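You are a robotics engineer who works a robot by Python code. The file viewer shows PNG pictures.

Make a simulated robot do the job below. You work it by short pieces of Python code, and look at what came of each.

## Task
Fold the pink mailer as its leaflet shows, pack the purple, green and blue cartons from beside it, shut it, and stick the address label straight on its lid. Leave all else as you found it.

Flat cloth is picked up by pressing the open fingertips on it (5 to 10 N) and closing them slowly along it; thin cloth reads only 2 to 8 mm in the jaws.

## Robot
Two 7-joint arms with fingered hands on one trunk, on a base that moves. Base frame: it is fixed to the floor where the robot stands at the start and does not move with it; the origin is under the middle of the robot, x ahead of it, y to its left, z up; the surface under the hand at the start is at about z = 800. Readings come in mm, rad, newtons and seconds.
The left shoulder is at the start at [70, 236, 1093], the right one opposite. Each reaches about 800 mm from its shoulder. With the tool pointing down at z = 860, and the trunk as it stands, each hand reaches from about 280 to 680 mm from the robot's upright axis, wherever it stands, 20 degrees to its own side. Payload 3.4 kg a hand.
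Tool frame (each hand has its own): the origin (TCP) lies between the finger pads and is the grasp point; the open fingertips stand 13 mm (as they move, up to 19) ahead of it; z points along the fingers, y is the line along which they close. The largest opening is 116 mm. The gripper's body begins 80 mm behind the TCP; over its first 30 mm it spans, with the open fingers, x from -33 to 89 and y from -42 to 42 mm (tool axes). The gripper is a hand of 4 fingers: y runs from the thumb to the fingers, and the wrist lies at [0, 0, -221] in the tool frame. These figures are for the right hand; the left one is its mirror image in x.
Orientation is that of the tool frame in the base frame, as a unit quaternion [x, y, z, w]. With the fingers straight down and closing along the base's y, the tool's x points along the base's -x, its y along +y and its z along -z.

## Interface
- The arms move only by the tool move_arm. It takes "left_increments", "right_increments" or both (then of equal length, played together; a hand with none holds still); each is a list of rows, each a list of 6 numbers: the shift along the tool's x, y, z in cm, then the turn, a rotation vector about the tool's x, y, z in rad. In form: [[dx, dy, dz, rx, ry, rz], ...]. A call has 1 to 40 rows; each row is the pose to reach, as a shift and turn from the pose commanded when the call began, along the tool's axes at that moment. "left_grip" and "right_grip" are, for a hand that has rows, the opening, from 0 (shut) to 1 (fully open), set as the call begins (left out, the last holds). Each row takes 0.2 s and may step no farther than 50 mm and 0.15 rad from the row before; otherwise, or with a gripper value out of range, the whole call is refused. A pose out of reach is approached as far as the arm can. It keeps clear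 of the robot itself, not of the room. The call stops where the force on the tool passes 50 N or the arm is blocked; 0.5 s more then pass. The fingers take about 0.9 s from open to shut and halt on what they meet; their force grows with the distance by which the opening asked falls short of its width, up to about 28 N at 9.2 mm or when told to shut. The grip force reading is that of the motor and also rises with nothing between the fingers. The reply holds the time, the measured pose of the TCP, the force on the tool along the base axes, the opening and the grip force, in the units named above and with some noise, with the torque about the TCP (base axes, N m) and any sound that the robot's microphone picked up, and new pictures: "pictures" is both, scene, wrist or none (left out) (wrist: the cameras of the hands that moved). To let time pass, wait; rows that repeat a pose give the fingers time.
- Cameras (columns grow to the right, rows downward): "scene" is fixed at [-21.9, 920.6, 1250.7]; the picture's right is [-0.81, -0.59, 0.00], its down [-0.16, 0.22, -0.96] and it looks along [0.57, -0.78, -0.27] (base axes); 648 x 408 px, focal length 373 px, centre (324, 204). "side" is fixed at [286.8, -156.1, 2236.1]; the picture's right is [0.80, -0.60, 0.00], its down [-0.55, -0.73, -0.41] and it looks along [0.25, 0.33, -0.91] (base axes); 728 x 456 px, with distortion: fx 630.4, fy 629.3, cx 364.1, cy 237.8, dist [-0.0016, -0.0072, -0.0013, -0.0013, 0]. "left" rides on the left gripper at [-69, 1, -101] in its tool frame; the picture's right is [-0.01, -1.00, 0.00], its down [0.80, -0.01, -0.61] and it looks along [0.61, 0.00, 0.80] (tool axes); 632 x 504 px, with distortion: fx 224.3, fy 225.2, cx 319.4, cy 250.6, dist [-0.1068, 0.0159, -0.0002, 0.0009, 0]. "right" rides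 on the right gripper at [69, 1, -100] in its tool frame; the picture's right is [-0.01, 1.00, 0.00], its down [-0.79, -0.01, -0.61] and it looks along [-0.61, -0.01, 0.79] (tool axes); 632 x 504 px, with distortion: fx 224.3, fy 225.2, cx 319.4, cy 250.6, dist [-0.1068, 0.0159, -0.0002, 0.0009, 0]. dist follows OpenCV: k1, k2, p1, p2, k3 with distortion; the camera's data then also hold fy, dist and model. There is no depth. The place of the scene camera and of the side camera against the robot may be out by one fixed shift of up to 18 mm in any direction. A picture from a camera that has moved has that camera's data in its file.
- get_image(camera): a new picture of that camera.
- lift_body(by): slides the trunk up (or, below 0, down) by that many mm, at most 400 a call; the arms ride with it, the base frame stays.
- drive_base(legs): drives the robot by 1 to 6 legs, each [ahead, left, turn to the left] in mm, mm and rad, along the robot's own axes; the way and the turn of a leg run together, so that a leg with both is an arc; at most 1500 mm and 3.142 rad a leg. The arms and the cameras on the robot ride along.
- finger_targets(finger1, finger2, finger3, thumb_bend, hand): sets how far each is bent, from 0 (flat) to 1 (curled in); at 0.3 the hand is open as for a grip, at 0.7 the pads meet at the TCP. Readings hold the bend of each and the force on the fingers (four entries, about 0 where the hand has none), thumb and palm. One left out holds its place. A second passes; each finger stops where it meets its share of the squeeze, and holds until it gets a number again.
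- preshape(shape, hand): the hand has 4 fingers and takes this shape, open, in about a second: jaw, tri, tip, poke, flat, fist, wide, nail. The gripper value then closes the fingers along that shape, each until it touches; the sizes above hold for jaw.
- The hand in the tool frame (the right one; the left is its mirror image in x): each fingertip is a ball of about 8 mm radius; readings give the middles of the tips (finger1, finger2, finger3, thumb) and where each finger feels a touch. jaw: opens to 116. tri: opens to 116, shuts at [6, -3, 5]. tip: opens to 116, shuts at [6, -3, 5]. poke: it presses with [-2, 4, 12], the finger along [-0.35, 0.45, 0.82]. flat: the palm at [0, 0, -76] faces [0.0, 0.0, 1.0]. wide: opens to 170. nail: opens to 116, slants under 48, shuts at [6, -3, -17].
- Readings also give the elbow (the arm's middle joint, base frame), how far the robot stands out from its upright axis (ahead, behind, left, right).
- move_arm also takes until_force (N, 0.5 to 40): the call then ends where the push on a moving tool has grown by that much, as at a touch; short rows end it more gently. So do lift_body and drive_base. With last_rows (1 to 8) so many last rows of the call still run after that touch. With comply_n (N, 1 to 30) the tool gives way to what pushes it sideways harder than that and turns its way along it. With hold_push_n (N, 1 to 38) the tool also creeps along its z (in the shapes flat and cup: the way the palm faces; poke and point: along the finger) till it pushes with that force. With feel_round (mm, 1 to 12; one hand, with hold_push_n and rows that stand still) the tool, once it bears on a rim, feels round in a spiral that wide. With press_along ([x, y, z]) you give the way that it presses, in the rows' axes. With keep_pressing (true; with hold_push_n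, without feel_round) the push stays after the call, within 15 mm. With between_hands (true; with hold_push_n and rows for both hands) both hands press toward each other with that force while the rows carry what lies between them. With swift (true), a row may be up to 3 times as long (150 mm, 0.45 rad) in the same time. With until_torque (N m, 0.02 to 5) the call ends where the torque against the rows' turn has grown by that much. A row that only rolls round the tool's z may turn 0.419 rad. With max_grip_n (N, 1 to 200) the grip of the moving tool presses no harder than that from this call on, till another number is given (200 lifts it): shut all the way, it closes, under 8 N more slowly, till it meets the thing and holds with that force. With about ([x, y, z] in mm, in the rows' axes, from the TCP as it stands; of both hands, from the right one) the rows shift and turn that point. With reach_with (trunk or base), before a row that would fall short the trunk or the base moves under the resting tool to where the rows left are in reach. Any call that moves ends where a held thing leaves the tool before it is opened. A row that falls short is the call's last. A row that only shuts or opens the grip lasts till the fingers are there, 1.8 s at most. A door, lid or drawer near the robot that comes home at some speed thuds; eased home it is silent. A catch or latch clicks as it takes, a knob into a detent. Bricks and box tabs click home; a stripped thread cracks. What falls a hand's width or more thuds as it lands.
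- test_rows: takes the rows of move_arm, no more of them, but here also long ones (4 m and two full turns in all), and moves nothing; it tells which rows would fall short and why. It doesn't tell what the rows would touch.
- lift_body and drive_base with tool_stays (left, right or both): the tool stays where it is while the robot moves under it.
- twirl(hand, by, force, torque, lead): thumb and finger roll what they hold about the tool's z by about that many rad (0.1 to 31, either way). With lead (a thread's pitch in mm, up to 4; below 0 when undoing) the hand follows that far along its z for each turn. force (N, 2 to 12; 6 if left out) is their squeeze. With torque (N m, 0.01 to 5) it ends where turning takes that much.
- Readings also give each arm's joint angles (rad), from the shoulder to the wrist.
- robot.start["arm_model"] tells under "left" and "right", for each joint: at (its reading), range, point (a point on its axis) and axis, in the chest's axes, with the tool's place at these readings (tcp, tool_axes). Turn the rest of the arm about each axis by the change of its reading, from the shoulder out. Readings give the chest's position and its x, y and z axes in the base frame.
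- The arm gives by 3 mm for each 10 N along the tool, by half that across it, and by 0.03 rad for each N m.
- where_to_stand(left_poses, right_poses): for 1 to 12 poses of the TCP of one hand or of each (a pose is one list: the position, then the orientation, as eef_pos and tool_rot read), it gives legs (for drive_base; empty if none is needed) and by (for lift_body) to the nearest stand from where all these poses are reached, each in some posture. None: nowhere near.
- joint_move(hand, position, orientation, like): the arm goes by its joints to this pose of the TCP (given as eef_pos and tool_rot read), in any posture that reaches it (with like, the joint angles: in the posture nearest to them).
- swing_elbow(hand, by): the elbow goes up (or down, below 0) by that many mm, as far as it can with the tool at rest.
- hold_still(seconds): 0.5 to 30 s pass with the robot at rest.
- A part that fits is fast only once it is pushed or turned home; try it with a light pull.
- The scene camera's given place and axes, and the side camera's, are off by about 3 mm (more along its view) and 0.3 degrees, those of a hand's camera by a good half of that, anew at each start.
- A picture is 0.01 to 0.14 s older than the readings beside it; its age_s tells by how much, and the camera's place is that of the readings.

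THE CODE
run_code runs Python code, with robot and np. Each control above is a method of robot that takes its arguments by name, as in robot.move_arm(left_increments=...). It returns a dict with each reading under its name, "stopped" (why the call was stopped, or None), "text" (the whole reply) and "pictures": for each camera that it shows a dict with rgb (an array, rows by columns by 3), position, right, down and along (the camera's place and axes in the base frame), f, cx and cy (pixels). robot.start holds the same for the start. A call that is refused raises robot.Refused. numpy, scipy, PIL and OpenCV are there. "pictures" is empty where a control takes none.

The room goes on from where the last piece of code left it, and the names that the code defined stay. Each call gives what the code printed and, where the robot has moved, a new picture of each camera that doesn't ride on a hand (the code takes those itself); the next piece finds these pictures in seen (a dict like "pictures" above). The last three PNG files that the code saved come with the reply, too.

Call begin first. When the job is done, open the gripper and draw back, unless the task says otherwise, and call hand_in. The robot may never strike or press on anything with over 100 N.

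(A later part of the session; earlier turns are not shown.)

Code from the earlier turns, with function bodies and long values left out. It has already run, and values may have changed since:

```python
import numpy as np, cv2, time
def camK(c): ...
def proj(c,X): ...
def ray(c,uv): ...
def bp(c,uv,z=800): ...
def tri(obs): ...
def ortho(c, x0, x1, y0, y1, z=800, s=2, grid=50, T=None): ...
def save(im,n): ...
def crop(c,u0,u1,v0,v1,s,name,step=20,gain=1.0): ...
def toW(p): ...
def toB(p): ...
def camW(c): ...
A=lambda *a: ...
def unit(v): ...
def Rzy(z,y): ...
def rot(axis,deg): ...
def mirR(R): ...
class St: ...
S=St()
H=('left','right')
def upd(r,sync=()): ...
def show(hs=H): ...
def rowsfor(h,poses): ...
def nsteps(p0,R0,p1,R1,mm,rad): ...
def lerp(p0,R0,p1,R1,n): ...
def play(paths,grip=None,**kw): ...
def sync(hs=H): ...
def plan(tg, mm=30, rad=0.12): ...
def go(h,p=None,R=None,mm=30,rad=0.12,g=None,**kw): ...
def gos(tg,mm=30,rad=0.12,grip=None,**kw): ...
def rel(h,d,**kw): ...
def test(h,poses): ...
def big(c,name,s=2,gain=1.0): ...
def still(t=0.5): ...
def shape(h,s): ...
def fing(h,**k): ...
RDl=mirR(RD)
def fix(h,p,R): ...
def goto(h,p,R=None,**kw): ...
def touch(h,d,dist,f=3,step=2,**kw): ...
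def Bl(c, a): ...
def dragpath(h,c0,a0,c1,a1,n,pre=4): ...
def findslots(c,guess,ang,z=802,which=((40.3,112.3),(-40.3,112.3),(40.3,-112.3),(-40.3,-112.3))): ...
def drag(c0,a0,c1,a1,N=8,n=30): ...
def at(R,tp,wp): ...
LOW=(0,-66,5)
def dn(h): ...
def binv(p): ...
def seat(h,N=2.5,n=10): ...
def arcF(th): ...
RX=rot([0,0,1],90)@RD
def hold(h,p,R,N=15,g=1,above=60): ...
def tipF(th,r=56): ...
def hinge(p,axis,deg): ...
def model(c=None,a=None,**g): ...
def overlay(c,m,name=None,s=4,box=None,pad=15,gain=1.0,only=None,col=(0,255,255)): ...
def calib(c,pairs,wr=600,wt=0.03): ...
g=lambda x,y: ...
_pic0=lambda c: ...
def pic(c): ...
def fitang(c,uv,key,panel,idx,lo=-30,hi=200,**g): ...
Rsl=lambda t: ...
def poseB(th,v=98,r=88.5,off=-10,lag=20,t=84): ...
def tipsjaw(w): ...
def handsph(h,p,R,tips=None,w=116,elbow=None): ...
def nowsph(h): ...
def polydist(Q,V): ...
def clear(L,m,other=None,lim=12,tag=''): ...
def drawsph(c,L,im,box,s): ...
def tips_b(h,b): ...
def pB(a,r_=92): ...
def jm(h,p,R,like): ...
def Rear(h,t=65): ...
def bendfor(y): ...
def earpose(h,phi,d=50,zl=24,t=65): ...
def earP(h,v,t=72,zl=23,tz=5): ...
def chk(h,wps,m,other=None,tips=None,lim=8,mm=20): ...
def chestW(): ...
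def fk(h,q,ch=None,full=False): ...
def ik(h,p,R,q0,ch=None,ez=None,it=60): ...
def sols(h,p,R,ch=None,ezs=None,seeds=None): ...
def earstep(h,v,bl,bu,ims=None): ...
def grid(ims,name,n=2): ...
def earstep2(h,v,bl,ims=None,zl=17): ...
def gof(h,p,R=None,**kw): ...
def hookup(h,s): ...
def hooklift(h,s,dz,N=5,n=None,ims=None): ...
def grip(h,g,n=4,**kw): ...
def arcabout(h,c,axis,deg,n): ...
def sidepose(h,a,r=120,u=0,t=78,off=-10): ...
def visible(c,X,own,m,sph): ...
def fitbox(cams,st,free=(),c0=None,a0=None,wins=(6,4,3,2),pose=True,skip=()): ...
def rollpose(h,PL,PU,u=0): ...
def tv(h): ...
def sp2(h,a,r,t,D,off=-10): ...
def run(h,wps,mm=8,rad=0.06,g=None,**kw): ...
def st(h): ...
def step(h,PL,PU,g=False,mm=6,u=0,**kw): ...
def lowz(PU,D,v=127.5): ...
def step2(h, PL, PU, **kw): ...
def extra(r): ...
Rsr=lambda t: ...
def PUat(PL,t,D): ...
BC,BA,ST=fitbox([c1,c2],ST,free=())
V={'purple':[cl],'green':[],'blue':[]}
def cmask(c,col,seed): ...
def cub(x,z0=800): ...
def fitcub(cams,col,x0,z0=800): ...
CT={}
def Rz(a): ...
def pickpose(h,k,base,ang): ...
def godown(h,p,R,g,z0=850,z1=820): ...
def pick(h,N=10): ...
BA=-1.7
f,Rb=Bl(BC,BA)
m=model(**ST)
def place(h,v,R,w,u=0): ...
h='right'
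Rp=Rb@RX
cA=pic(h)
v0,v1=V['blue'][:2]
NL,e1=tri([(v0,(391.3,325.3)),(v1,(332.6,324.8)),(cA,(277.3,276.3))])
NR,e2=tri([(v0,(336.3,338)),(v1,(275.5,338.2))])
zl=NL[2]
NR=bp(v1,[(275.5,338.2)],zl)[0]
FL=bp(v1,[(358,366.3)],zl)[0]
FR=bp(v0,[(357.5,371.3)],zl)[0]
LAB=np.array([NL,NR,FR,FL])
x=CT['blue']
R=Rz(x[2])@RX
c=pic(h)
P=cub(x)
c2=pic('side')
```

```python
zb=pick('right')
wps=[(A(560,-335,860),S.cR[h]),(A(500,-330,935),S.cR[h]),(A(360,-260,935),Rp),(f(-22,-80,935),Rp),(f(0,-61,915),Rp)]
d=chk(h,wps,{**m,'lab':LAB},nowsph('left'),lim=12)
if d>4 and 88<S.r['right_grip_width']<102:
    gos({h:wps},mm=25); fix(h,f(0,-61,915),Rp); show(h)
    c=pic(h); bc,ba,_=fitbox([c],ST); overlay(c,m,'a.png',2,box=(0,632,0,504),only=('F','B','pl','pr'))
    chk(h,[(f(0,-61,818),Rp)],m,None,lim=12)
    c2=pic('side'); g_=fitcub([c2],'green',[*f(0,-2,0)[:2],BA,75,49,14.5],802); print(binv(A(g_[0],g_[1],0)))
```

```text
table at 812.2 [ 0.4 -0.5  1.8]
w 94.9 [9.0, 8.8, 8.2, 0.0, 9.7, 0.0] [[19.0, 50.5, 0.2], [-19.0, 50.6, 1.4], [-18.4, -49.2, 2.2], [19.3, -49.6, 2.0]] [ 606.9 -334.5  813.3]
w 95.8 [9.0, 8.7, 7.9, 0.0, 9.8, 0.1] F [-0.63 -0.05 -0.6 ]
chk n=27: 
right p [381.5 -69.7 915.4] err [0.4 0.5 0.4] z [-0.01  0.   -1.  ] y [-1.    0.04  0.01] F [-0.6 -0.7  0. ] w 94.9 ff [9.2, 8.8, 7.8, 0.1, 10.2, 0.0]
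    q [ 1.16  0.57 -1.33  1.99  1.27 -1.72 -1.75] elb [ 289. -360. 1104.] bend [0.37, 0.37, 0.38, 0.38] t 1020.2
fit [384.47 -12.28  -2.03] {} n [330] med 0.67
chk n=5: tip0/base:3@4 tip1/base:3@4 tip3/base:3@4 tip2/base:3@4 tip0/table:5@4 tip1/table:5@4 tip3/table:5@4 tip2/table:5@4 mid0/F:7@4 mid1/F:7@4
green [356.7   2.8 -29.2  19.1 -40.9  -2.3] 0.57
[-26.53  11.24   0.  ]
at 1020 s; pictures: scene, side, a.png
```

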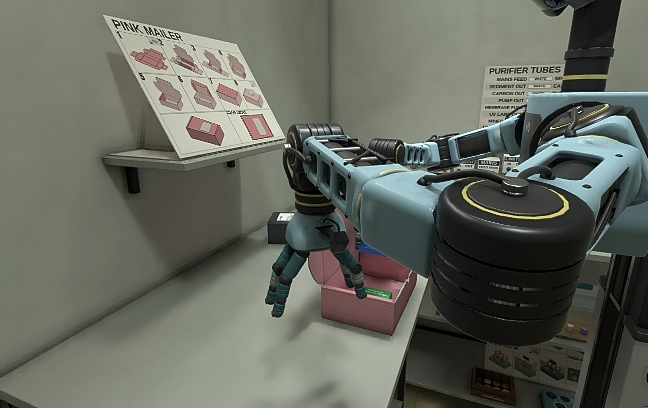

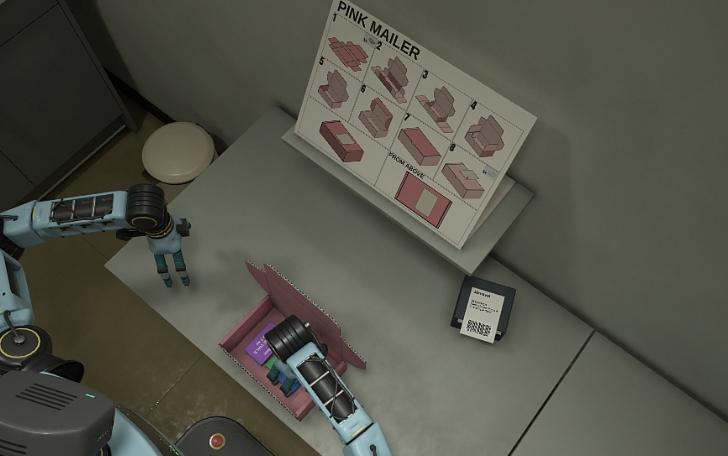

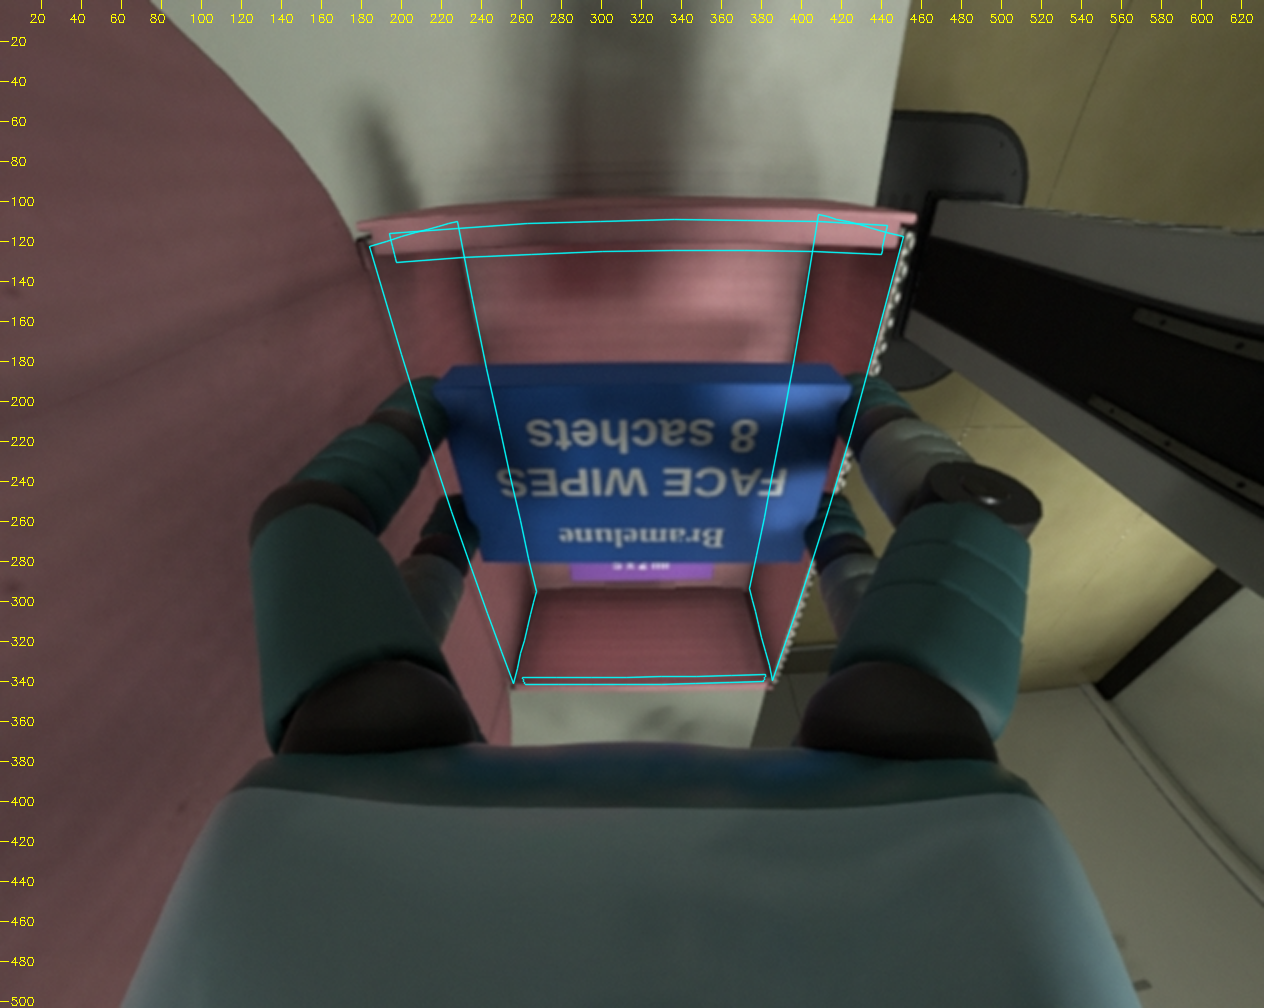

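```python
place(h,-61,Rb@RX,100,u=0.5)
c=pic(h); big(c,'a.png')
gos({h:[(f(-25,-90,950),None),(f(-40,-300,960),Rz(30)@Rp)]},grip={h:1})
c2=pic('side'); c1=pic('scene'); BC,BA,ST=fitbox([c1,c2,c],ST); f,Rb=Bl(BC,BA); m=model(**ST); overlay(c2,m,'b.png',4,pad=30,only=('F','L','T','dl','dr','pl','pr'))
```

```text
[  1.4 -61.9 821.5] [-0.1  0.   0.3]
  STOPPED: stopped in row 6 (right hand): the force on the tool changed by as much as was asked; the commanded pose now lies on the row's line, as far along as the tool got
down at [  2.5 -61.9 816.6] [ 0.3  0.8 -0.7]
109.0 [0.1, 0.0, 0.0, 0.1, 0.1, 0.0]
fit [382.97 -11.4   -2.09] {} n [445, 646, 480] med 0.61
at 1034 s; pictures: scene, side, a.png, b.png
```

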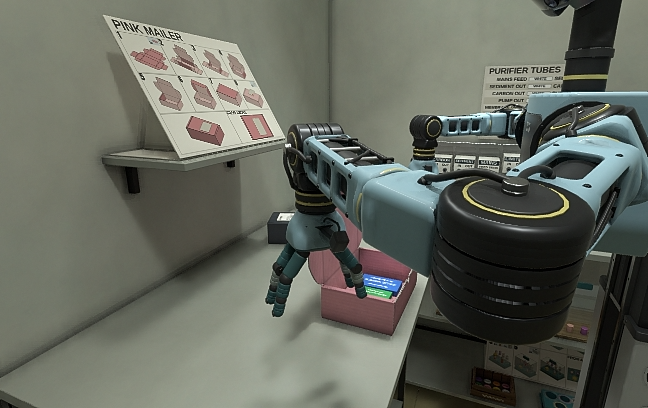

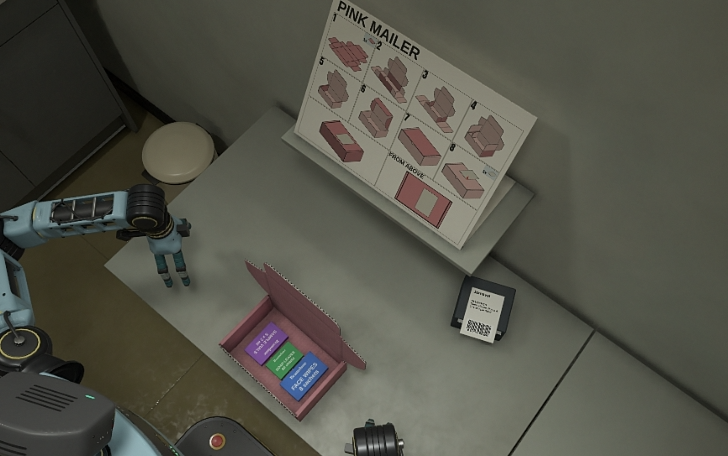

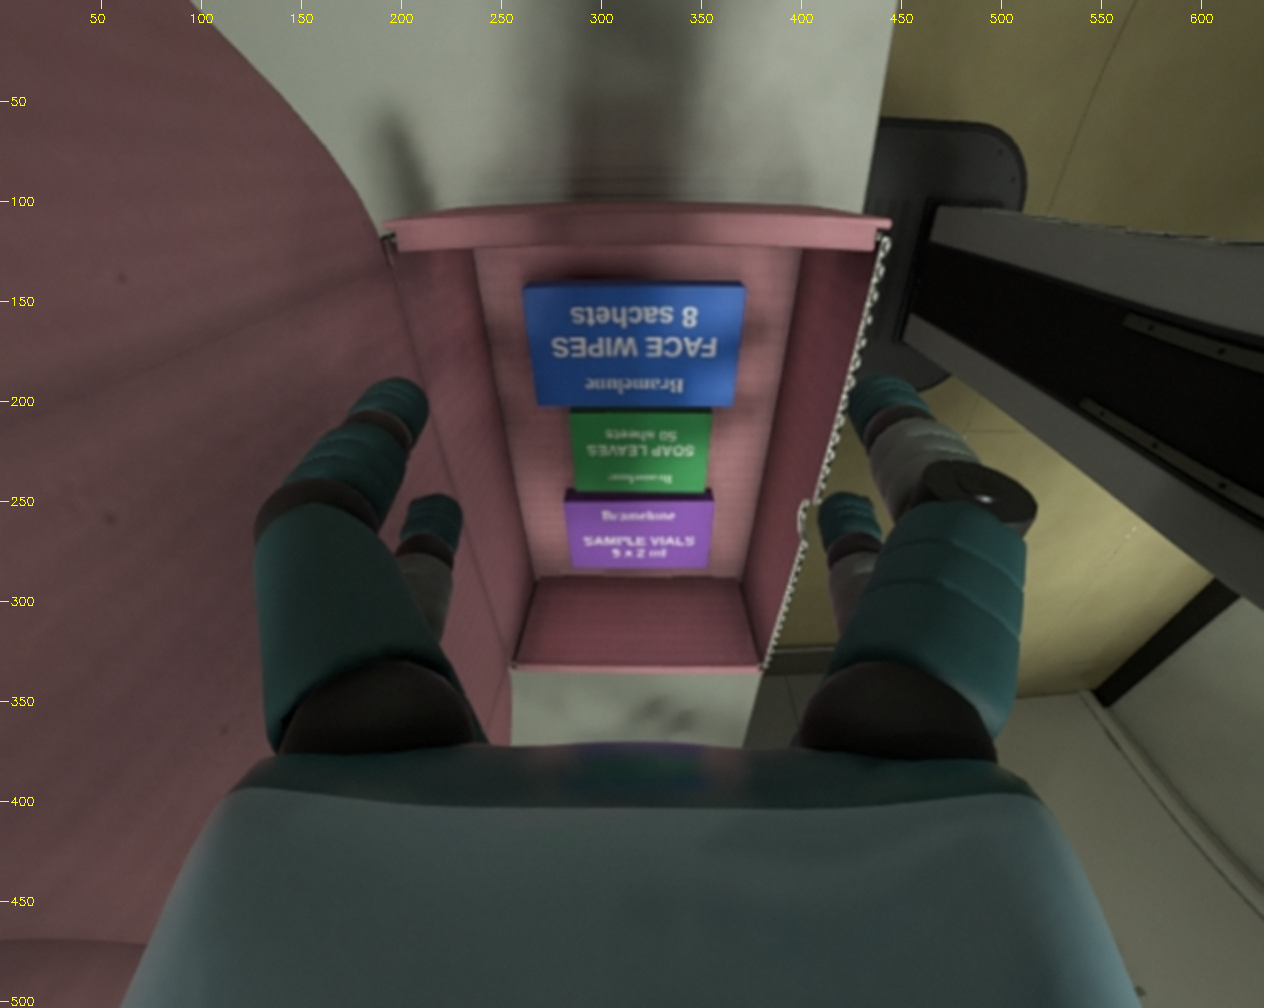

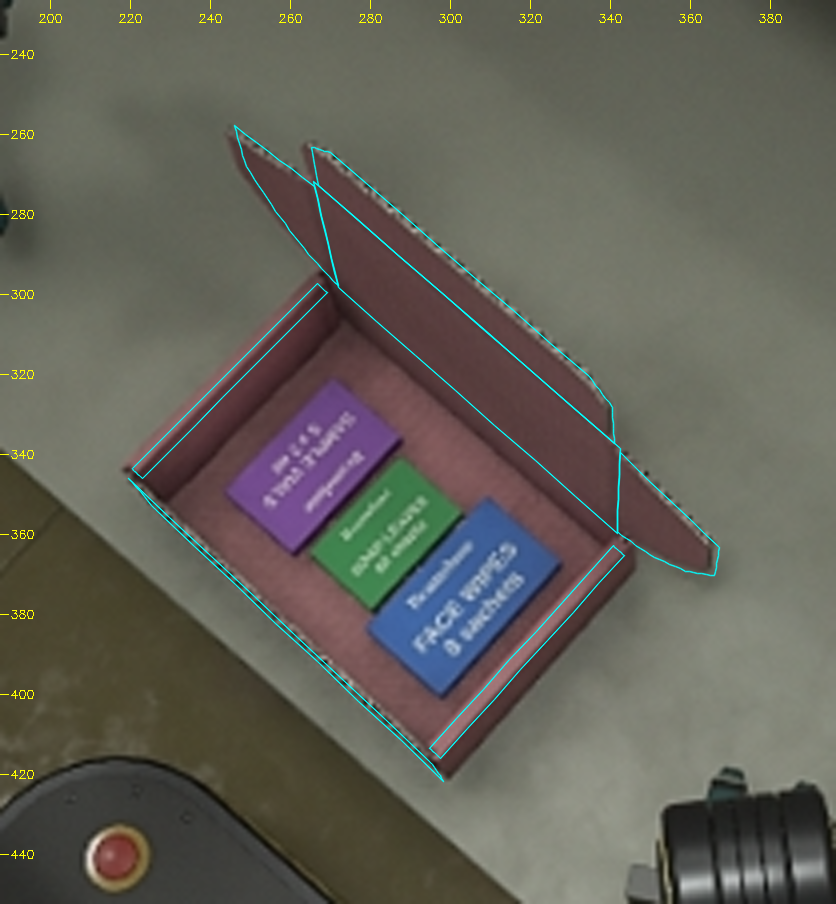

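```python
BC=A(383,-10.3); BA=-1.9; f,Rb=Bl(BC,BA); m=model(**ST)
def lidst(st=None):
    st=ST if st is None else st; return 76.5+72.8*np.cos(np.radians(st['B'])), st['B']+st['L']-90
def lp(s,v,d,Lf=None):
    uh,L0=lidst(); a=np.radians(L0 if Lf is None else Lf)
    return f(uh-s*np.sin(a)-d*np.cos(a),v,873.8+s*np.cos(a)-d*np.sin(a))
def tp(r,v,n,T,Lf=None):
    a=np.radians(T); return lp(149.7+r*np.cos(a)-n*np.sin(a),v,r*np.sin(a)+n*np.cos(a),Lf)
def RL(Lf=None):  # lid axes: columns normal(outward/back), v, s
    a=lidst()[1] if Lf is None else Lf; return Rb@rot([0,1,0],-a)
print(lp(149.7,107,0),m['L'][2],tp(66.5,86,0,0),m['T'][3])
RBup=RL()@np.array([[0,1,0],[0,0,-1],[-1,0,0.]]); RBdn=RL()@np.array([[0,-1,0],[0,0,-1],[1,0,0.]]); print(np.linalg.det(RBup),np.linalg.det(RBdn))
pB=lp(107,105,0)
RA=Rb@RX
AP=[(at(RA,LOW,tp(52,62,-9.5,T)),RA) for T in (-12,0,15,30,45,60,75,90,100,112)]
for R in (RBup,RBdn): print(sols('left',pB,R))
print(sols('right',*AP[0]))
```

```text
[ 473.66   93.75 1023.24] [ 473.66   93.75 1023.21] [ 476.9    72.63 1089.62] [ 476.9    72.63 1089.6 ]
0.9999999999999998 0.9999999999999998
 ez 970 [ 0.38  0.46 -0.27  1.42  2.08 -1.43  0.18] elb [176. 350. 970.] margin 0.57
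 ez 970 [ 0.38  0.46 -0.27  1.42 -1.06  1.44 -2.97] elb [176. 350. 970.] margin 0.04
 ez 1040 [ 0.66  0.81 -0.9   1.42  2.64 -1.17 -0.1 ] elb [ 198.  418. 1040.] margin 0.22
 ez 1180 [ 1.62  0.77 -2.36  1.42 -2.58 -1.19 -0.75] elb [ 270.  411. 1180.] margin 0.21
None
 ez 970 [ 0.38  0.46 -0.27  1.42  2.08 -1.44 -2.97] elb [176. 350. 970.] margin 0.04
 ez 970 [ 0.38  0.46 -0.27  1.42 -1.06  1.44  0.18] elb [176. 350. 970.] margin 0.57
 ez 1040 [ 0.66  0.81 -0.9   1.42 -0.5   1.17 -0.1 ] elb [ 198.  418. 1040.] margin 0.84
 ez 1110 [ 1.14  0.91 -1.62  1.42  0.02  1.1  -0.42] elb [ 230.  434. 1110.] margin 0.91
 ez 1180 [ 1.62  0.77 -2.36  1.42  0.56  1.19 -0.75] elb [ 270.  411. 1180.] margin 0.21
None
 ez 1180 [ 1.49  0.01 -1.13  1.39  1.4  -1.98 -1.79] elb [ 333. -214. 1180.] margin 0.02
 ez 1180 [ 1.49  0.01 -1.13  1.39 -1.74  1.98  1.36] elb [ 333. -214. 1180.] margin 0.02
 ez 1250 [ 1.78  0.09 -1.49  1.39  1.76 -1.71 -1.79] elb [ 327. -233. 1250.] margin 0.30
 ez 1250 [ 1.78  0.09 -1.49  1.39 -1.38  1.71  1.35] elb [ 327. -233. 1250.] margin 0.30
None
at 1034 s; pictures: none, as the robot has not moved
```

```python
r=robot.lift_body(by=60); upd(r,sync=H); print(chestW()[0])
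h='left'
go(h,A(420,300,1000),Rb@RDl); 
go(h,A(440,290,990),Rb@Rsl(35)); upd(robot.swing_elbow(hand=h,by=-150)); sync(h); show(h)
go(h,A(455,260,985),Rb@Rsl(88)); show(h)
test(h,[(lp(107,250,0),rot(Rb[:,1],-45)@Rb@Rsl(90)),(lp(107,240,0),RBup),(pB,RBup)]); print((rot(Rb[:,1],90)@Rb@Rsl(90)).round(2),RBup.round(2))
```

```text
[  -7.66   -0.63 1251.1 ]
left p [441.  289.7 990.8] err [0. 0. 0.] z [-0.01 -0.57 -0.82] y [-0.03 -0.82  0.57] F [-0.2  0.   0.6] w 116.0 ff [0.0, 0.0, 0.1, 0.1, 0.0, 0.0]
    q [ 0.35  0.65  0.06  1.67  1.33 -1.95 -1.31] elb [ 161.  404. 1058.] bend [0.3, 0.3, 0.29, 0.28] t 1041.2
left p [453.7 260.  985.7] err [-1.3 -0.   0.7] z [-0.03 -1.   -0.04] y [-0.   -0.04  1.  ] F [0.4 1.4 0.5] w 116.0 ff [0.0, 0.0, 0.0, 0.0, 0.0, 0.0]
    q [ 0.4   0.58 -0.04  0.99  2.05 -1.88 -1.7 ] elb [ 178.  387. 1050.] bend [0.3, 0.3, 0.29, 0.28] t 1043.4
every row is in reach
left fingertips at the last pose, as now bent (base frame): [[469.0, 347.0, 996.0], [467.0, 346.0, 958.0], [337.0, 320.0, 966.0], [340.0, 321.0, 1004.0]]
[[ 0.    1.   -0.03]
 [-0.   -0.03 -1.  ]
 [-1.    0.   -0.  ]] [[-0.06  1.   -0.03]
 [ 0.   -0.03 -1.  ]
 [-1.   -0.06  0.  ]]
at 1043 s; pictures: scene, side
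```

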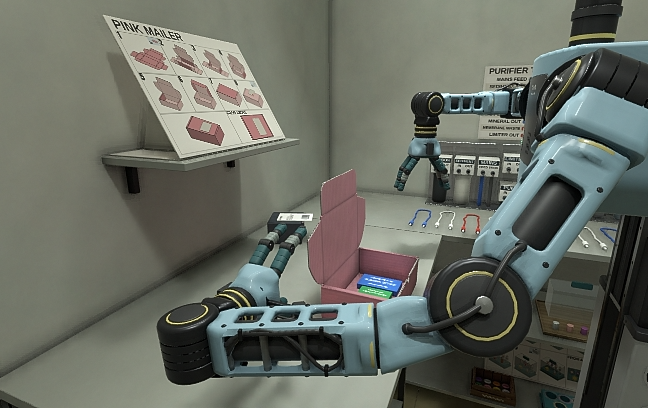

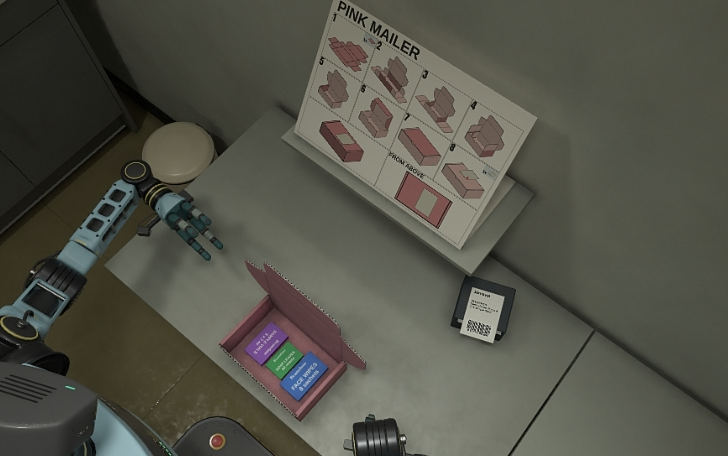

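```python
gos({h:[(lp(107,250,0),rot(Rb[:,1],45)@Rb@Rsl(90)),(lp(107,215,0),RBup)]},grip={h:0.45}); fix(h,lp(107,205,0),RBup); show(h)
cl=pic(h); c1=pic('scene'); c2=pic('side')
bc,ba,st_=fitbox([c1,c2,cl],{**ST,'B':89.3,'L':-2.5},free=('L','dl','dr','T'))
overlay(cl,model(bc,ba,**st_),'a.png',2,box=(0,632,0,504),only=('L','dl','T','B','sl'))
```

```text
left p [475.8 193.  979.2] err [ 1.4  1.2 -1.4] z [-0.03 -1.   -0.01] y [ 1.   -0.03 -0.06] F [ 0.2 -0.3 -0.1] w 51.2 ff [0.1, 0.0, 0.0, 0.1, 0.1, 0.0]
    q [ 0.44  0.55 -0.25  1.04  2.15 -1.68 -0.08] elb [ 184.  371. 1050.] bend [0.52, 0.53, 0.52, 0.52] t 1047.5
fit [383.8  -10.81  -2.22] {'L': -3.2, 'dl': 3.2, 'dr': -1.3, 'T': 4.3} n [333, 647, 443] med 0.56
at 1047 s; pictures: scene, side, a.png
```

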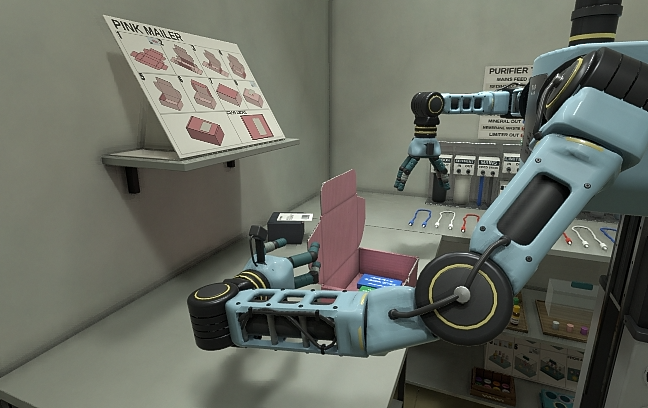

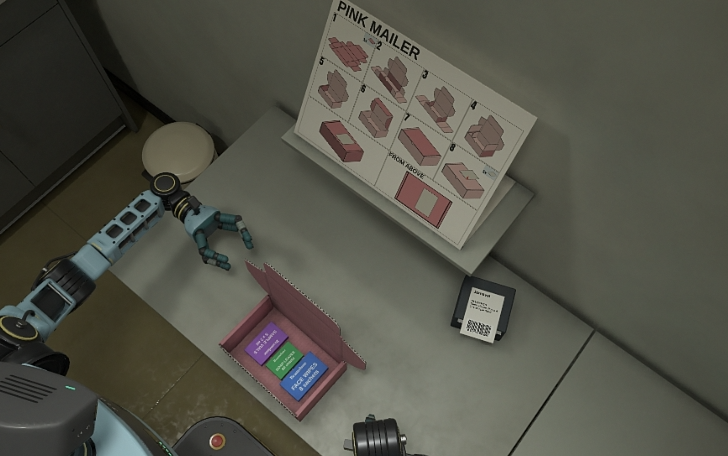

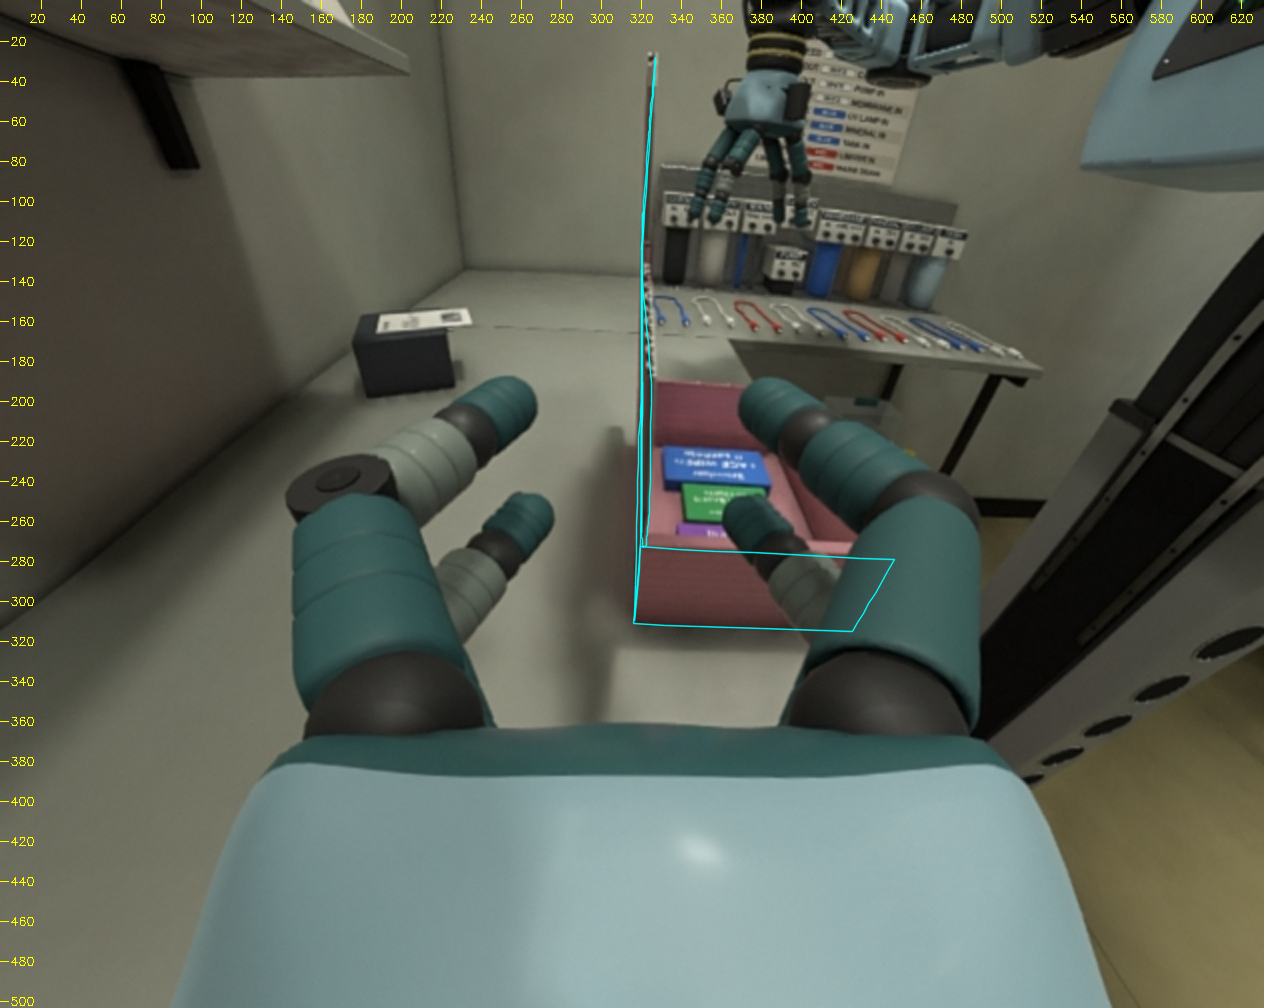

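```python
ST.update(B=89.3,L=-2.7,T=2,dl=1,dr=-1); m=model(**ST); pB=lp(107,106,0); RBup=RL()@np.array([[0,1,0],[0,0,-1],[-1,0,0.]])
go(h,lp(107,125,0),RBup,mm=15,until_force=3); fix(h,lp(107,115,0),RBup); go(h,pB,RBup,mm=4,until_force=3); print(S.p[h]-pB)
grip(h,0,6,max_grip_n=200); show(h)
RA=Rb@RX
AP=[(at(RA,LOW,tp(52,60,-9.5,T)),RA) for T in (-12,0,15,30,45,60,75,90,100,112)]
pre=[(A(370,-250,1130),RA),(AP[0][0]+A(0,0,50),RA)]
upd(robot.swing_elbow(hand='right',by=80)); sync('right'); show('right')
test('right',pre+AP)
oth=nowsph('left')
chk('right',pre+AP[:1],m,oth,lim=15)
for (p,R),T in zip(AP,(-12,0,15,30,45,60,75,90,100,112)): clear(handsph('right',p,R),model(**{**ST,'T':max(T,0)}),oth,lim=15,tag=str(T))
clear(oth,model(**{**ST,'T':113}),None,lim=12,tag='B')
```

```text
[0.47 1.27 1.29]
left p [470.8  94.  981.9] err [0.6 1.1 1.3] z [-0.03 -1.    0.  ] y [ 1.   -0.03 -0.05] F [-0.4 -0.6 -0.2] w 0.0 ff [27.8, 25.9, 24.5, 0.1, 28.7, 0.1]
    q [ 0.37  0.43 -0.32  1.24  2.09 -1.46 -0.01] elb [ 176.  340. 1025.] bend [0.71, 0.71, 0.71, 0.71] t 1056.7
right p [ 331.7 -309.1 1019.2] err [0. 0. 0.] z [-0.  0. -1.] y [-0.88 -0.47  0.  ] F [-0.2  0.3  0.7] w 116.1 ff [0.1, 0.1, 0.0, 0.0, 0.0, 0.1]
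    q [ 1.74  1.53 -1.8   2.34  1.54 -1.52 -2.82] elb [ 101. -510. 1253.] bend [0.3, 0.3, 0.3, 0.29] t 1058.9
every row is in reach
right fingertips at the last pose, as now bent (base frame): [[237.0, 239.0, 1014.0], [229.0, 276.0, 1014.0], [358.0, 303.0, 1015.0], [366.0, 266.0, 1015.0]]
chk n=26: mid3/T:8@25 mid2/T:9@25 tip2/T:13@24 tip3/T:13@24
-12 mid3/T:6 mid2/T:6 tip3/T:11 tip2/T:11
0 mid2/T:-3 mid3/T:-3 tip3/T:0 tip2/T:0
15 mid3/T:0 mid2/T:0 tip3/T:1 tip2/T:1
30 tip3/T:1 tip2/T:1 mid3/T:2 mid2/T:2
45 tip2/T:1 tip3/T:1 mid2/T:4 mid3/T:4
60 tip2/T:1 tip3/T:1 mid2/T:5 mid3/T:5
75 tip3/T:1 tip2/T:1 mid3/T:6 mid2/T:6
90 tip2/T:1 tip3/T:1 mid2/T:6 mid3/T:6
100 tip2/T:1 tip3/T:1 mid2/T:6 mid3/T:6
112 tip2/T:1 tip3/T:1 mid2/T:6 mid3/T:6
B tip2/L:-3 tip3/L:-3 tip0/L:-3 tip1/L:-2 tip2/dl:-2 tip3/dl:-2 tip0/dl:-1 tip1/dl:-1 mid2/dl:0 mid2/L:0 mid3/dl:1 mid3/L:1
at 1059 s; pictures: scene, side
```

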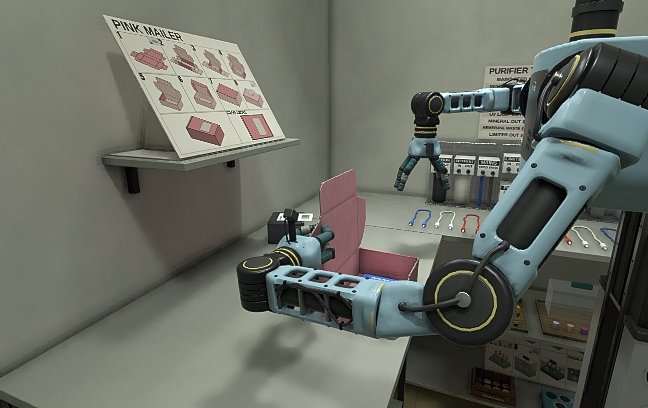

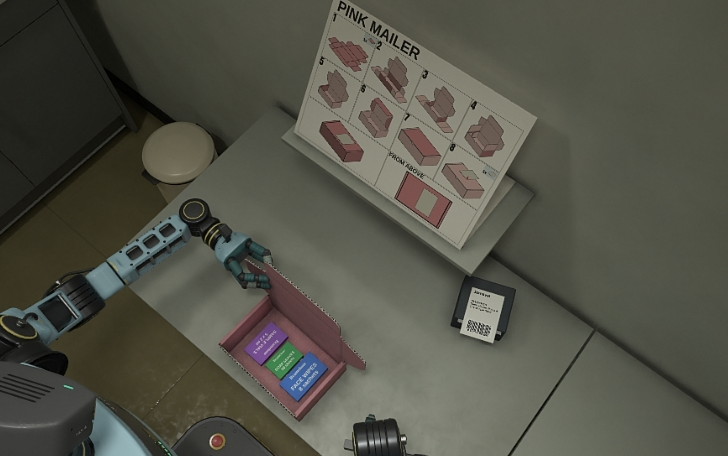

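```python
play({'left':[(S.cp['left'],S.cR['left'])]*6},hold_push_n=6,press_along=dn('left'),keep_pressing=True); show('left')
h='right'
gos({h:pre}); fix(h,*pre[1]); show(h)
cr=pic(h); overlay(cr,m,'a.png',2,box=(0,632,0,504),only=('L','dl','dr','T','F'))
go(h,*AP[0],mm=8,until_force=2.5); show(h)
cl=pic('left'); overlay(cl,m,'b.png',2,box=(0,632,0,504),only=('T',))
```

```text
left p [470.4  93.9 981.7] err [0. 0. 0.] z [-0.03 -1.    0.  ] y [ 1.   -0.03 -0.05] F [0.8 0.3 5.8] w 0.0 ff [27.3, 26.4, 25.2, 0.0, 28.3, 0.0]
    q [ 0.37  0.43 -0.32  1.24  2.09 -1.46 -0.02] elb [ 176.  342. 1026.] bend [0.71, 0.71, 0.71, 0.71] t 1060.2
right p [ 427.9   49.8 1126.4] err [-0.3  1.5  0.6] z [ 0. -0. -1.] y [-1.    0.03 -0.  ] F [ 0.   0.  -0.7] w 116.1 ff [0.0, 0.0, 0.1, 0.0, 0.0, 0.0]
    q [ 1.86  0.11 -1.6   1.44  1.85 -1.61 -1.78] elb [ 323. -237. 1329.] bend [0.3, 0.3, 0.3, 0.29] t 1065.2
right p [ 426.1   48.7 1074.8] err [-2.1  0.4 -1. ] z [ 0. -0. -1.] y [-1.    0.03 -0.  ] F [ 0.6 -0.1  0.4] w 116.1 ff [0.0, 0.0, 0.1, 0.0, 0.1, 0.0]
    q [ 1.79  0.12 -1.67  1.5   1.79 -1.52 -1.76] elb [ 329. -242. 1311.] bend [0.3, 0.3, 0.3, 0.29] t 1067.5
at 1068 s; pictures: scene, side, a.png, b.png
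```

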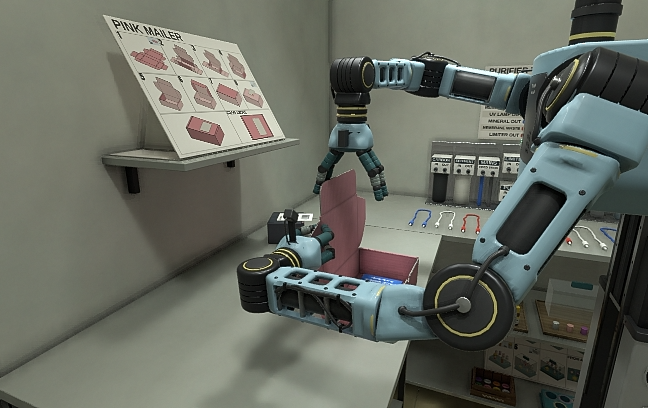

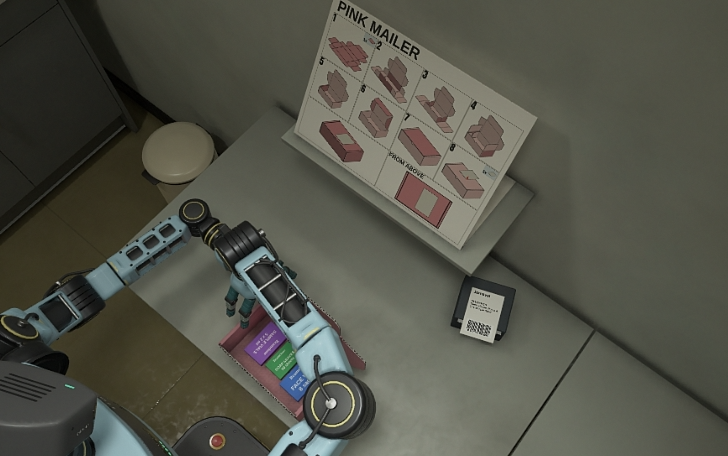

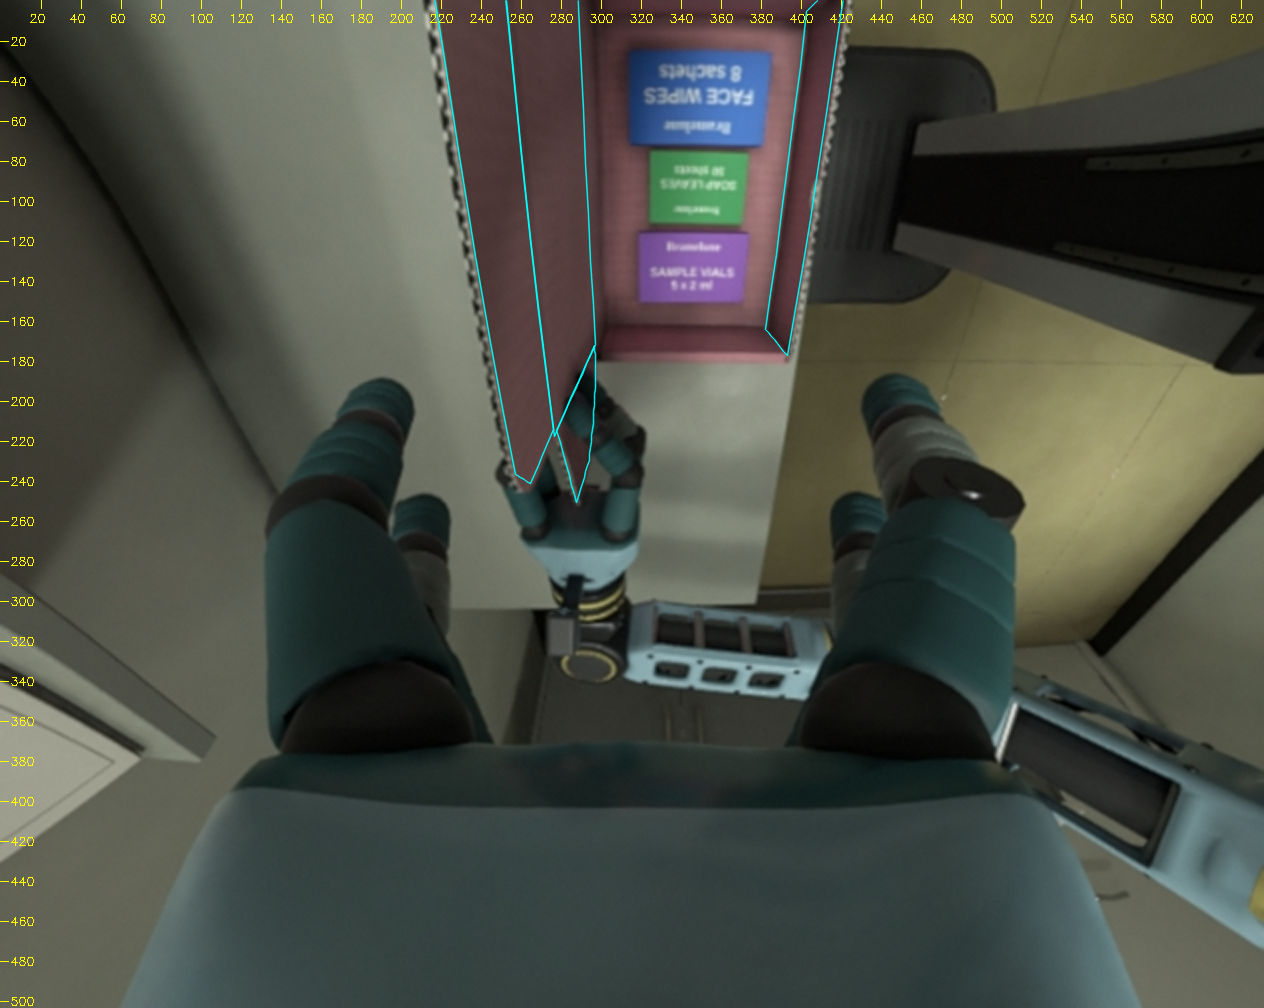

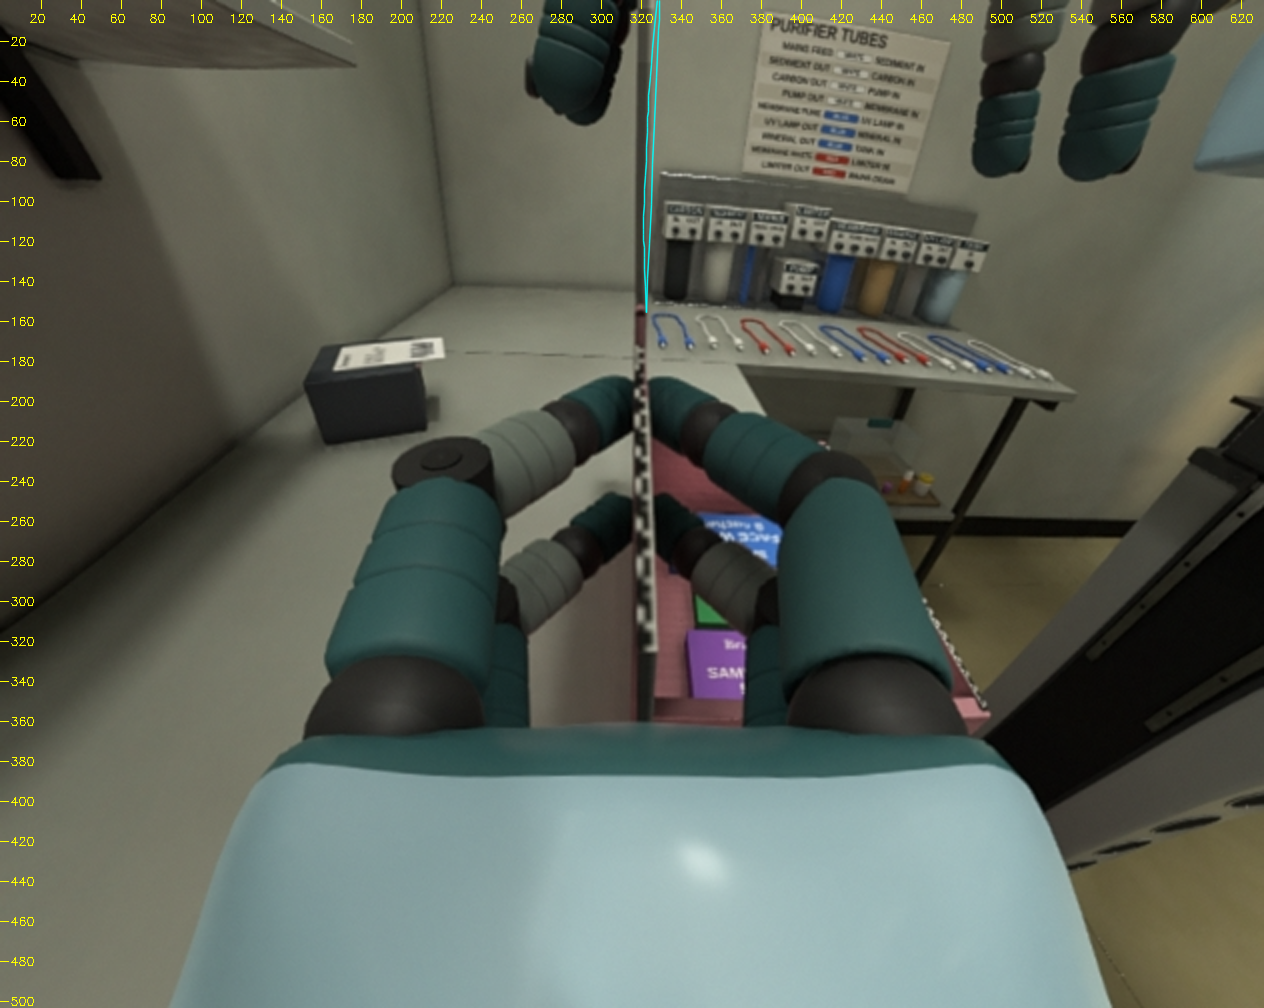

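```python
def fs(h): return (Rb.T@S.F[h]).round(1)
for T in (0,15,30,45,60):
    run(h,[(at(RA,LOW,tp(52,60,-9.5,T)),RA)],mm=5); print(T,fs(h),S.r['right_finger forces'],(S.p[h]-S.cp[h]).round(1),'L',fs('left'),S.r['left_finger forces'])
    if np.linalg.norm(S.F[h])>10: break
cl=pic('left'); overlay(cl,model(**{**ST,'T':T}),'b.png',2,box=(0,632,0,504),only=('T',))
cr=pic(h); overlay(cr,model(**{**ST,'T':T}),'a.png',2,box=(0,632,0,504),only=('L','dl','dr','T','F'))
```

```text
0 [ 1.  -0.8  0.5] [0.0, 0.1, 0.3, 0.1, 0.6, 0.1] [-2.1  0.8 -0.3] L [-0.8  0.1  4.6] [25.7, 27.8, 27.5, 0.1, 27.3, 0.0]
15 [2.3 0.6 0.8] [0.0, 0.0, 1.4, 0.1, 1.6, 0.0] [-0.5  0.   0.3] L [-4.9 -2.   5.4] [24.9, 27.4, 27.8, 0.0, 29.2, 0.1]
30 [3.4 0.9 2.6] [0.0, 0.1, 2.7, 0.1, 2.1, 0.0] [1.1 0.6 0.4] L [-6.3 -2.3  6.3] [24.2, 27.9, 26.7, 0.0, 31.2, 0.0]
45 [5.5 1.5 1.1] [0.0, 0.1, 3.3, 0.0, 2.2, 0.0] [-0.4  0.7 -0.9] L [-7.9 -1.2  5.9] [23.6, 27.7, 27.3, 0.0, 31.9, 0.0]
60 [6.  0.3 1.7] [0.0, 0.0, 3.4, 0.1, 1.7, 0.0] [-0.2  0.7  1.4] L [-8.7 -0.6  6.2] [22.6, 27.9, 27.2, 0.0, 31.3, 0.0]
at 1074 s; pictures: scene, side, b.png, a.png
```

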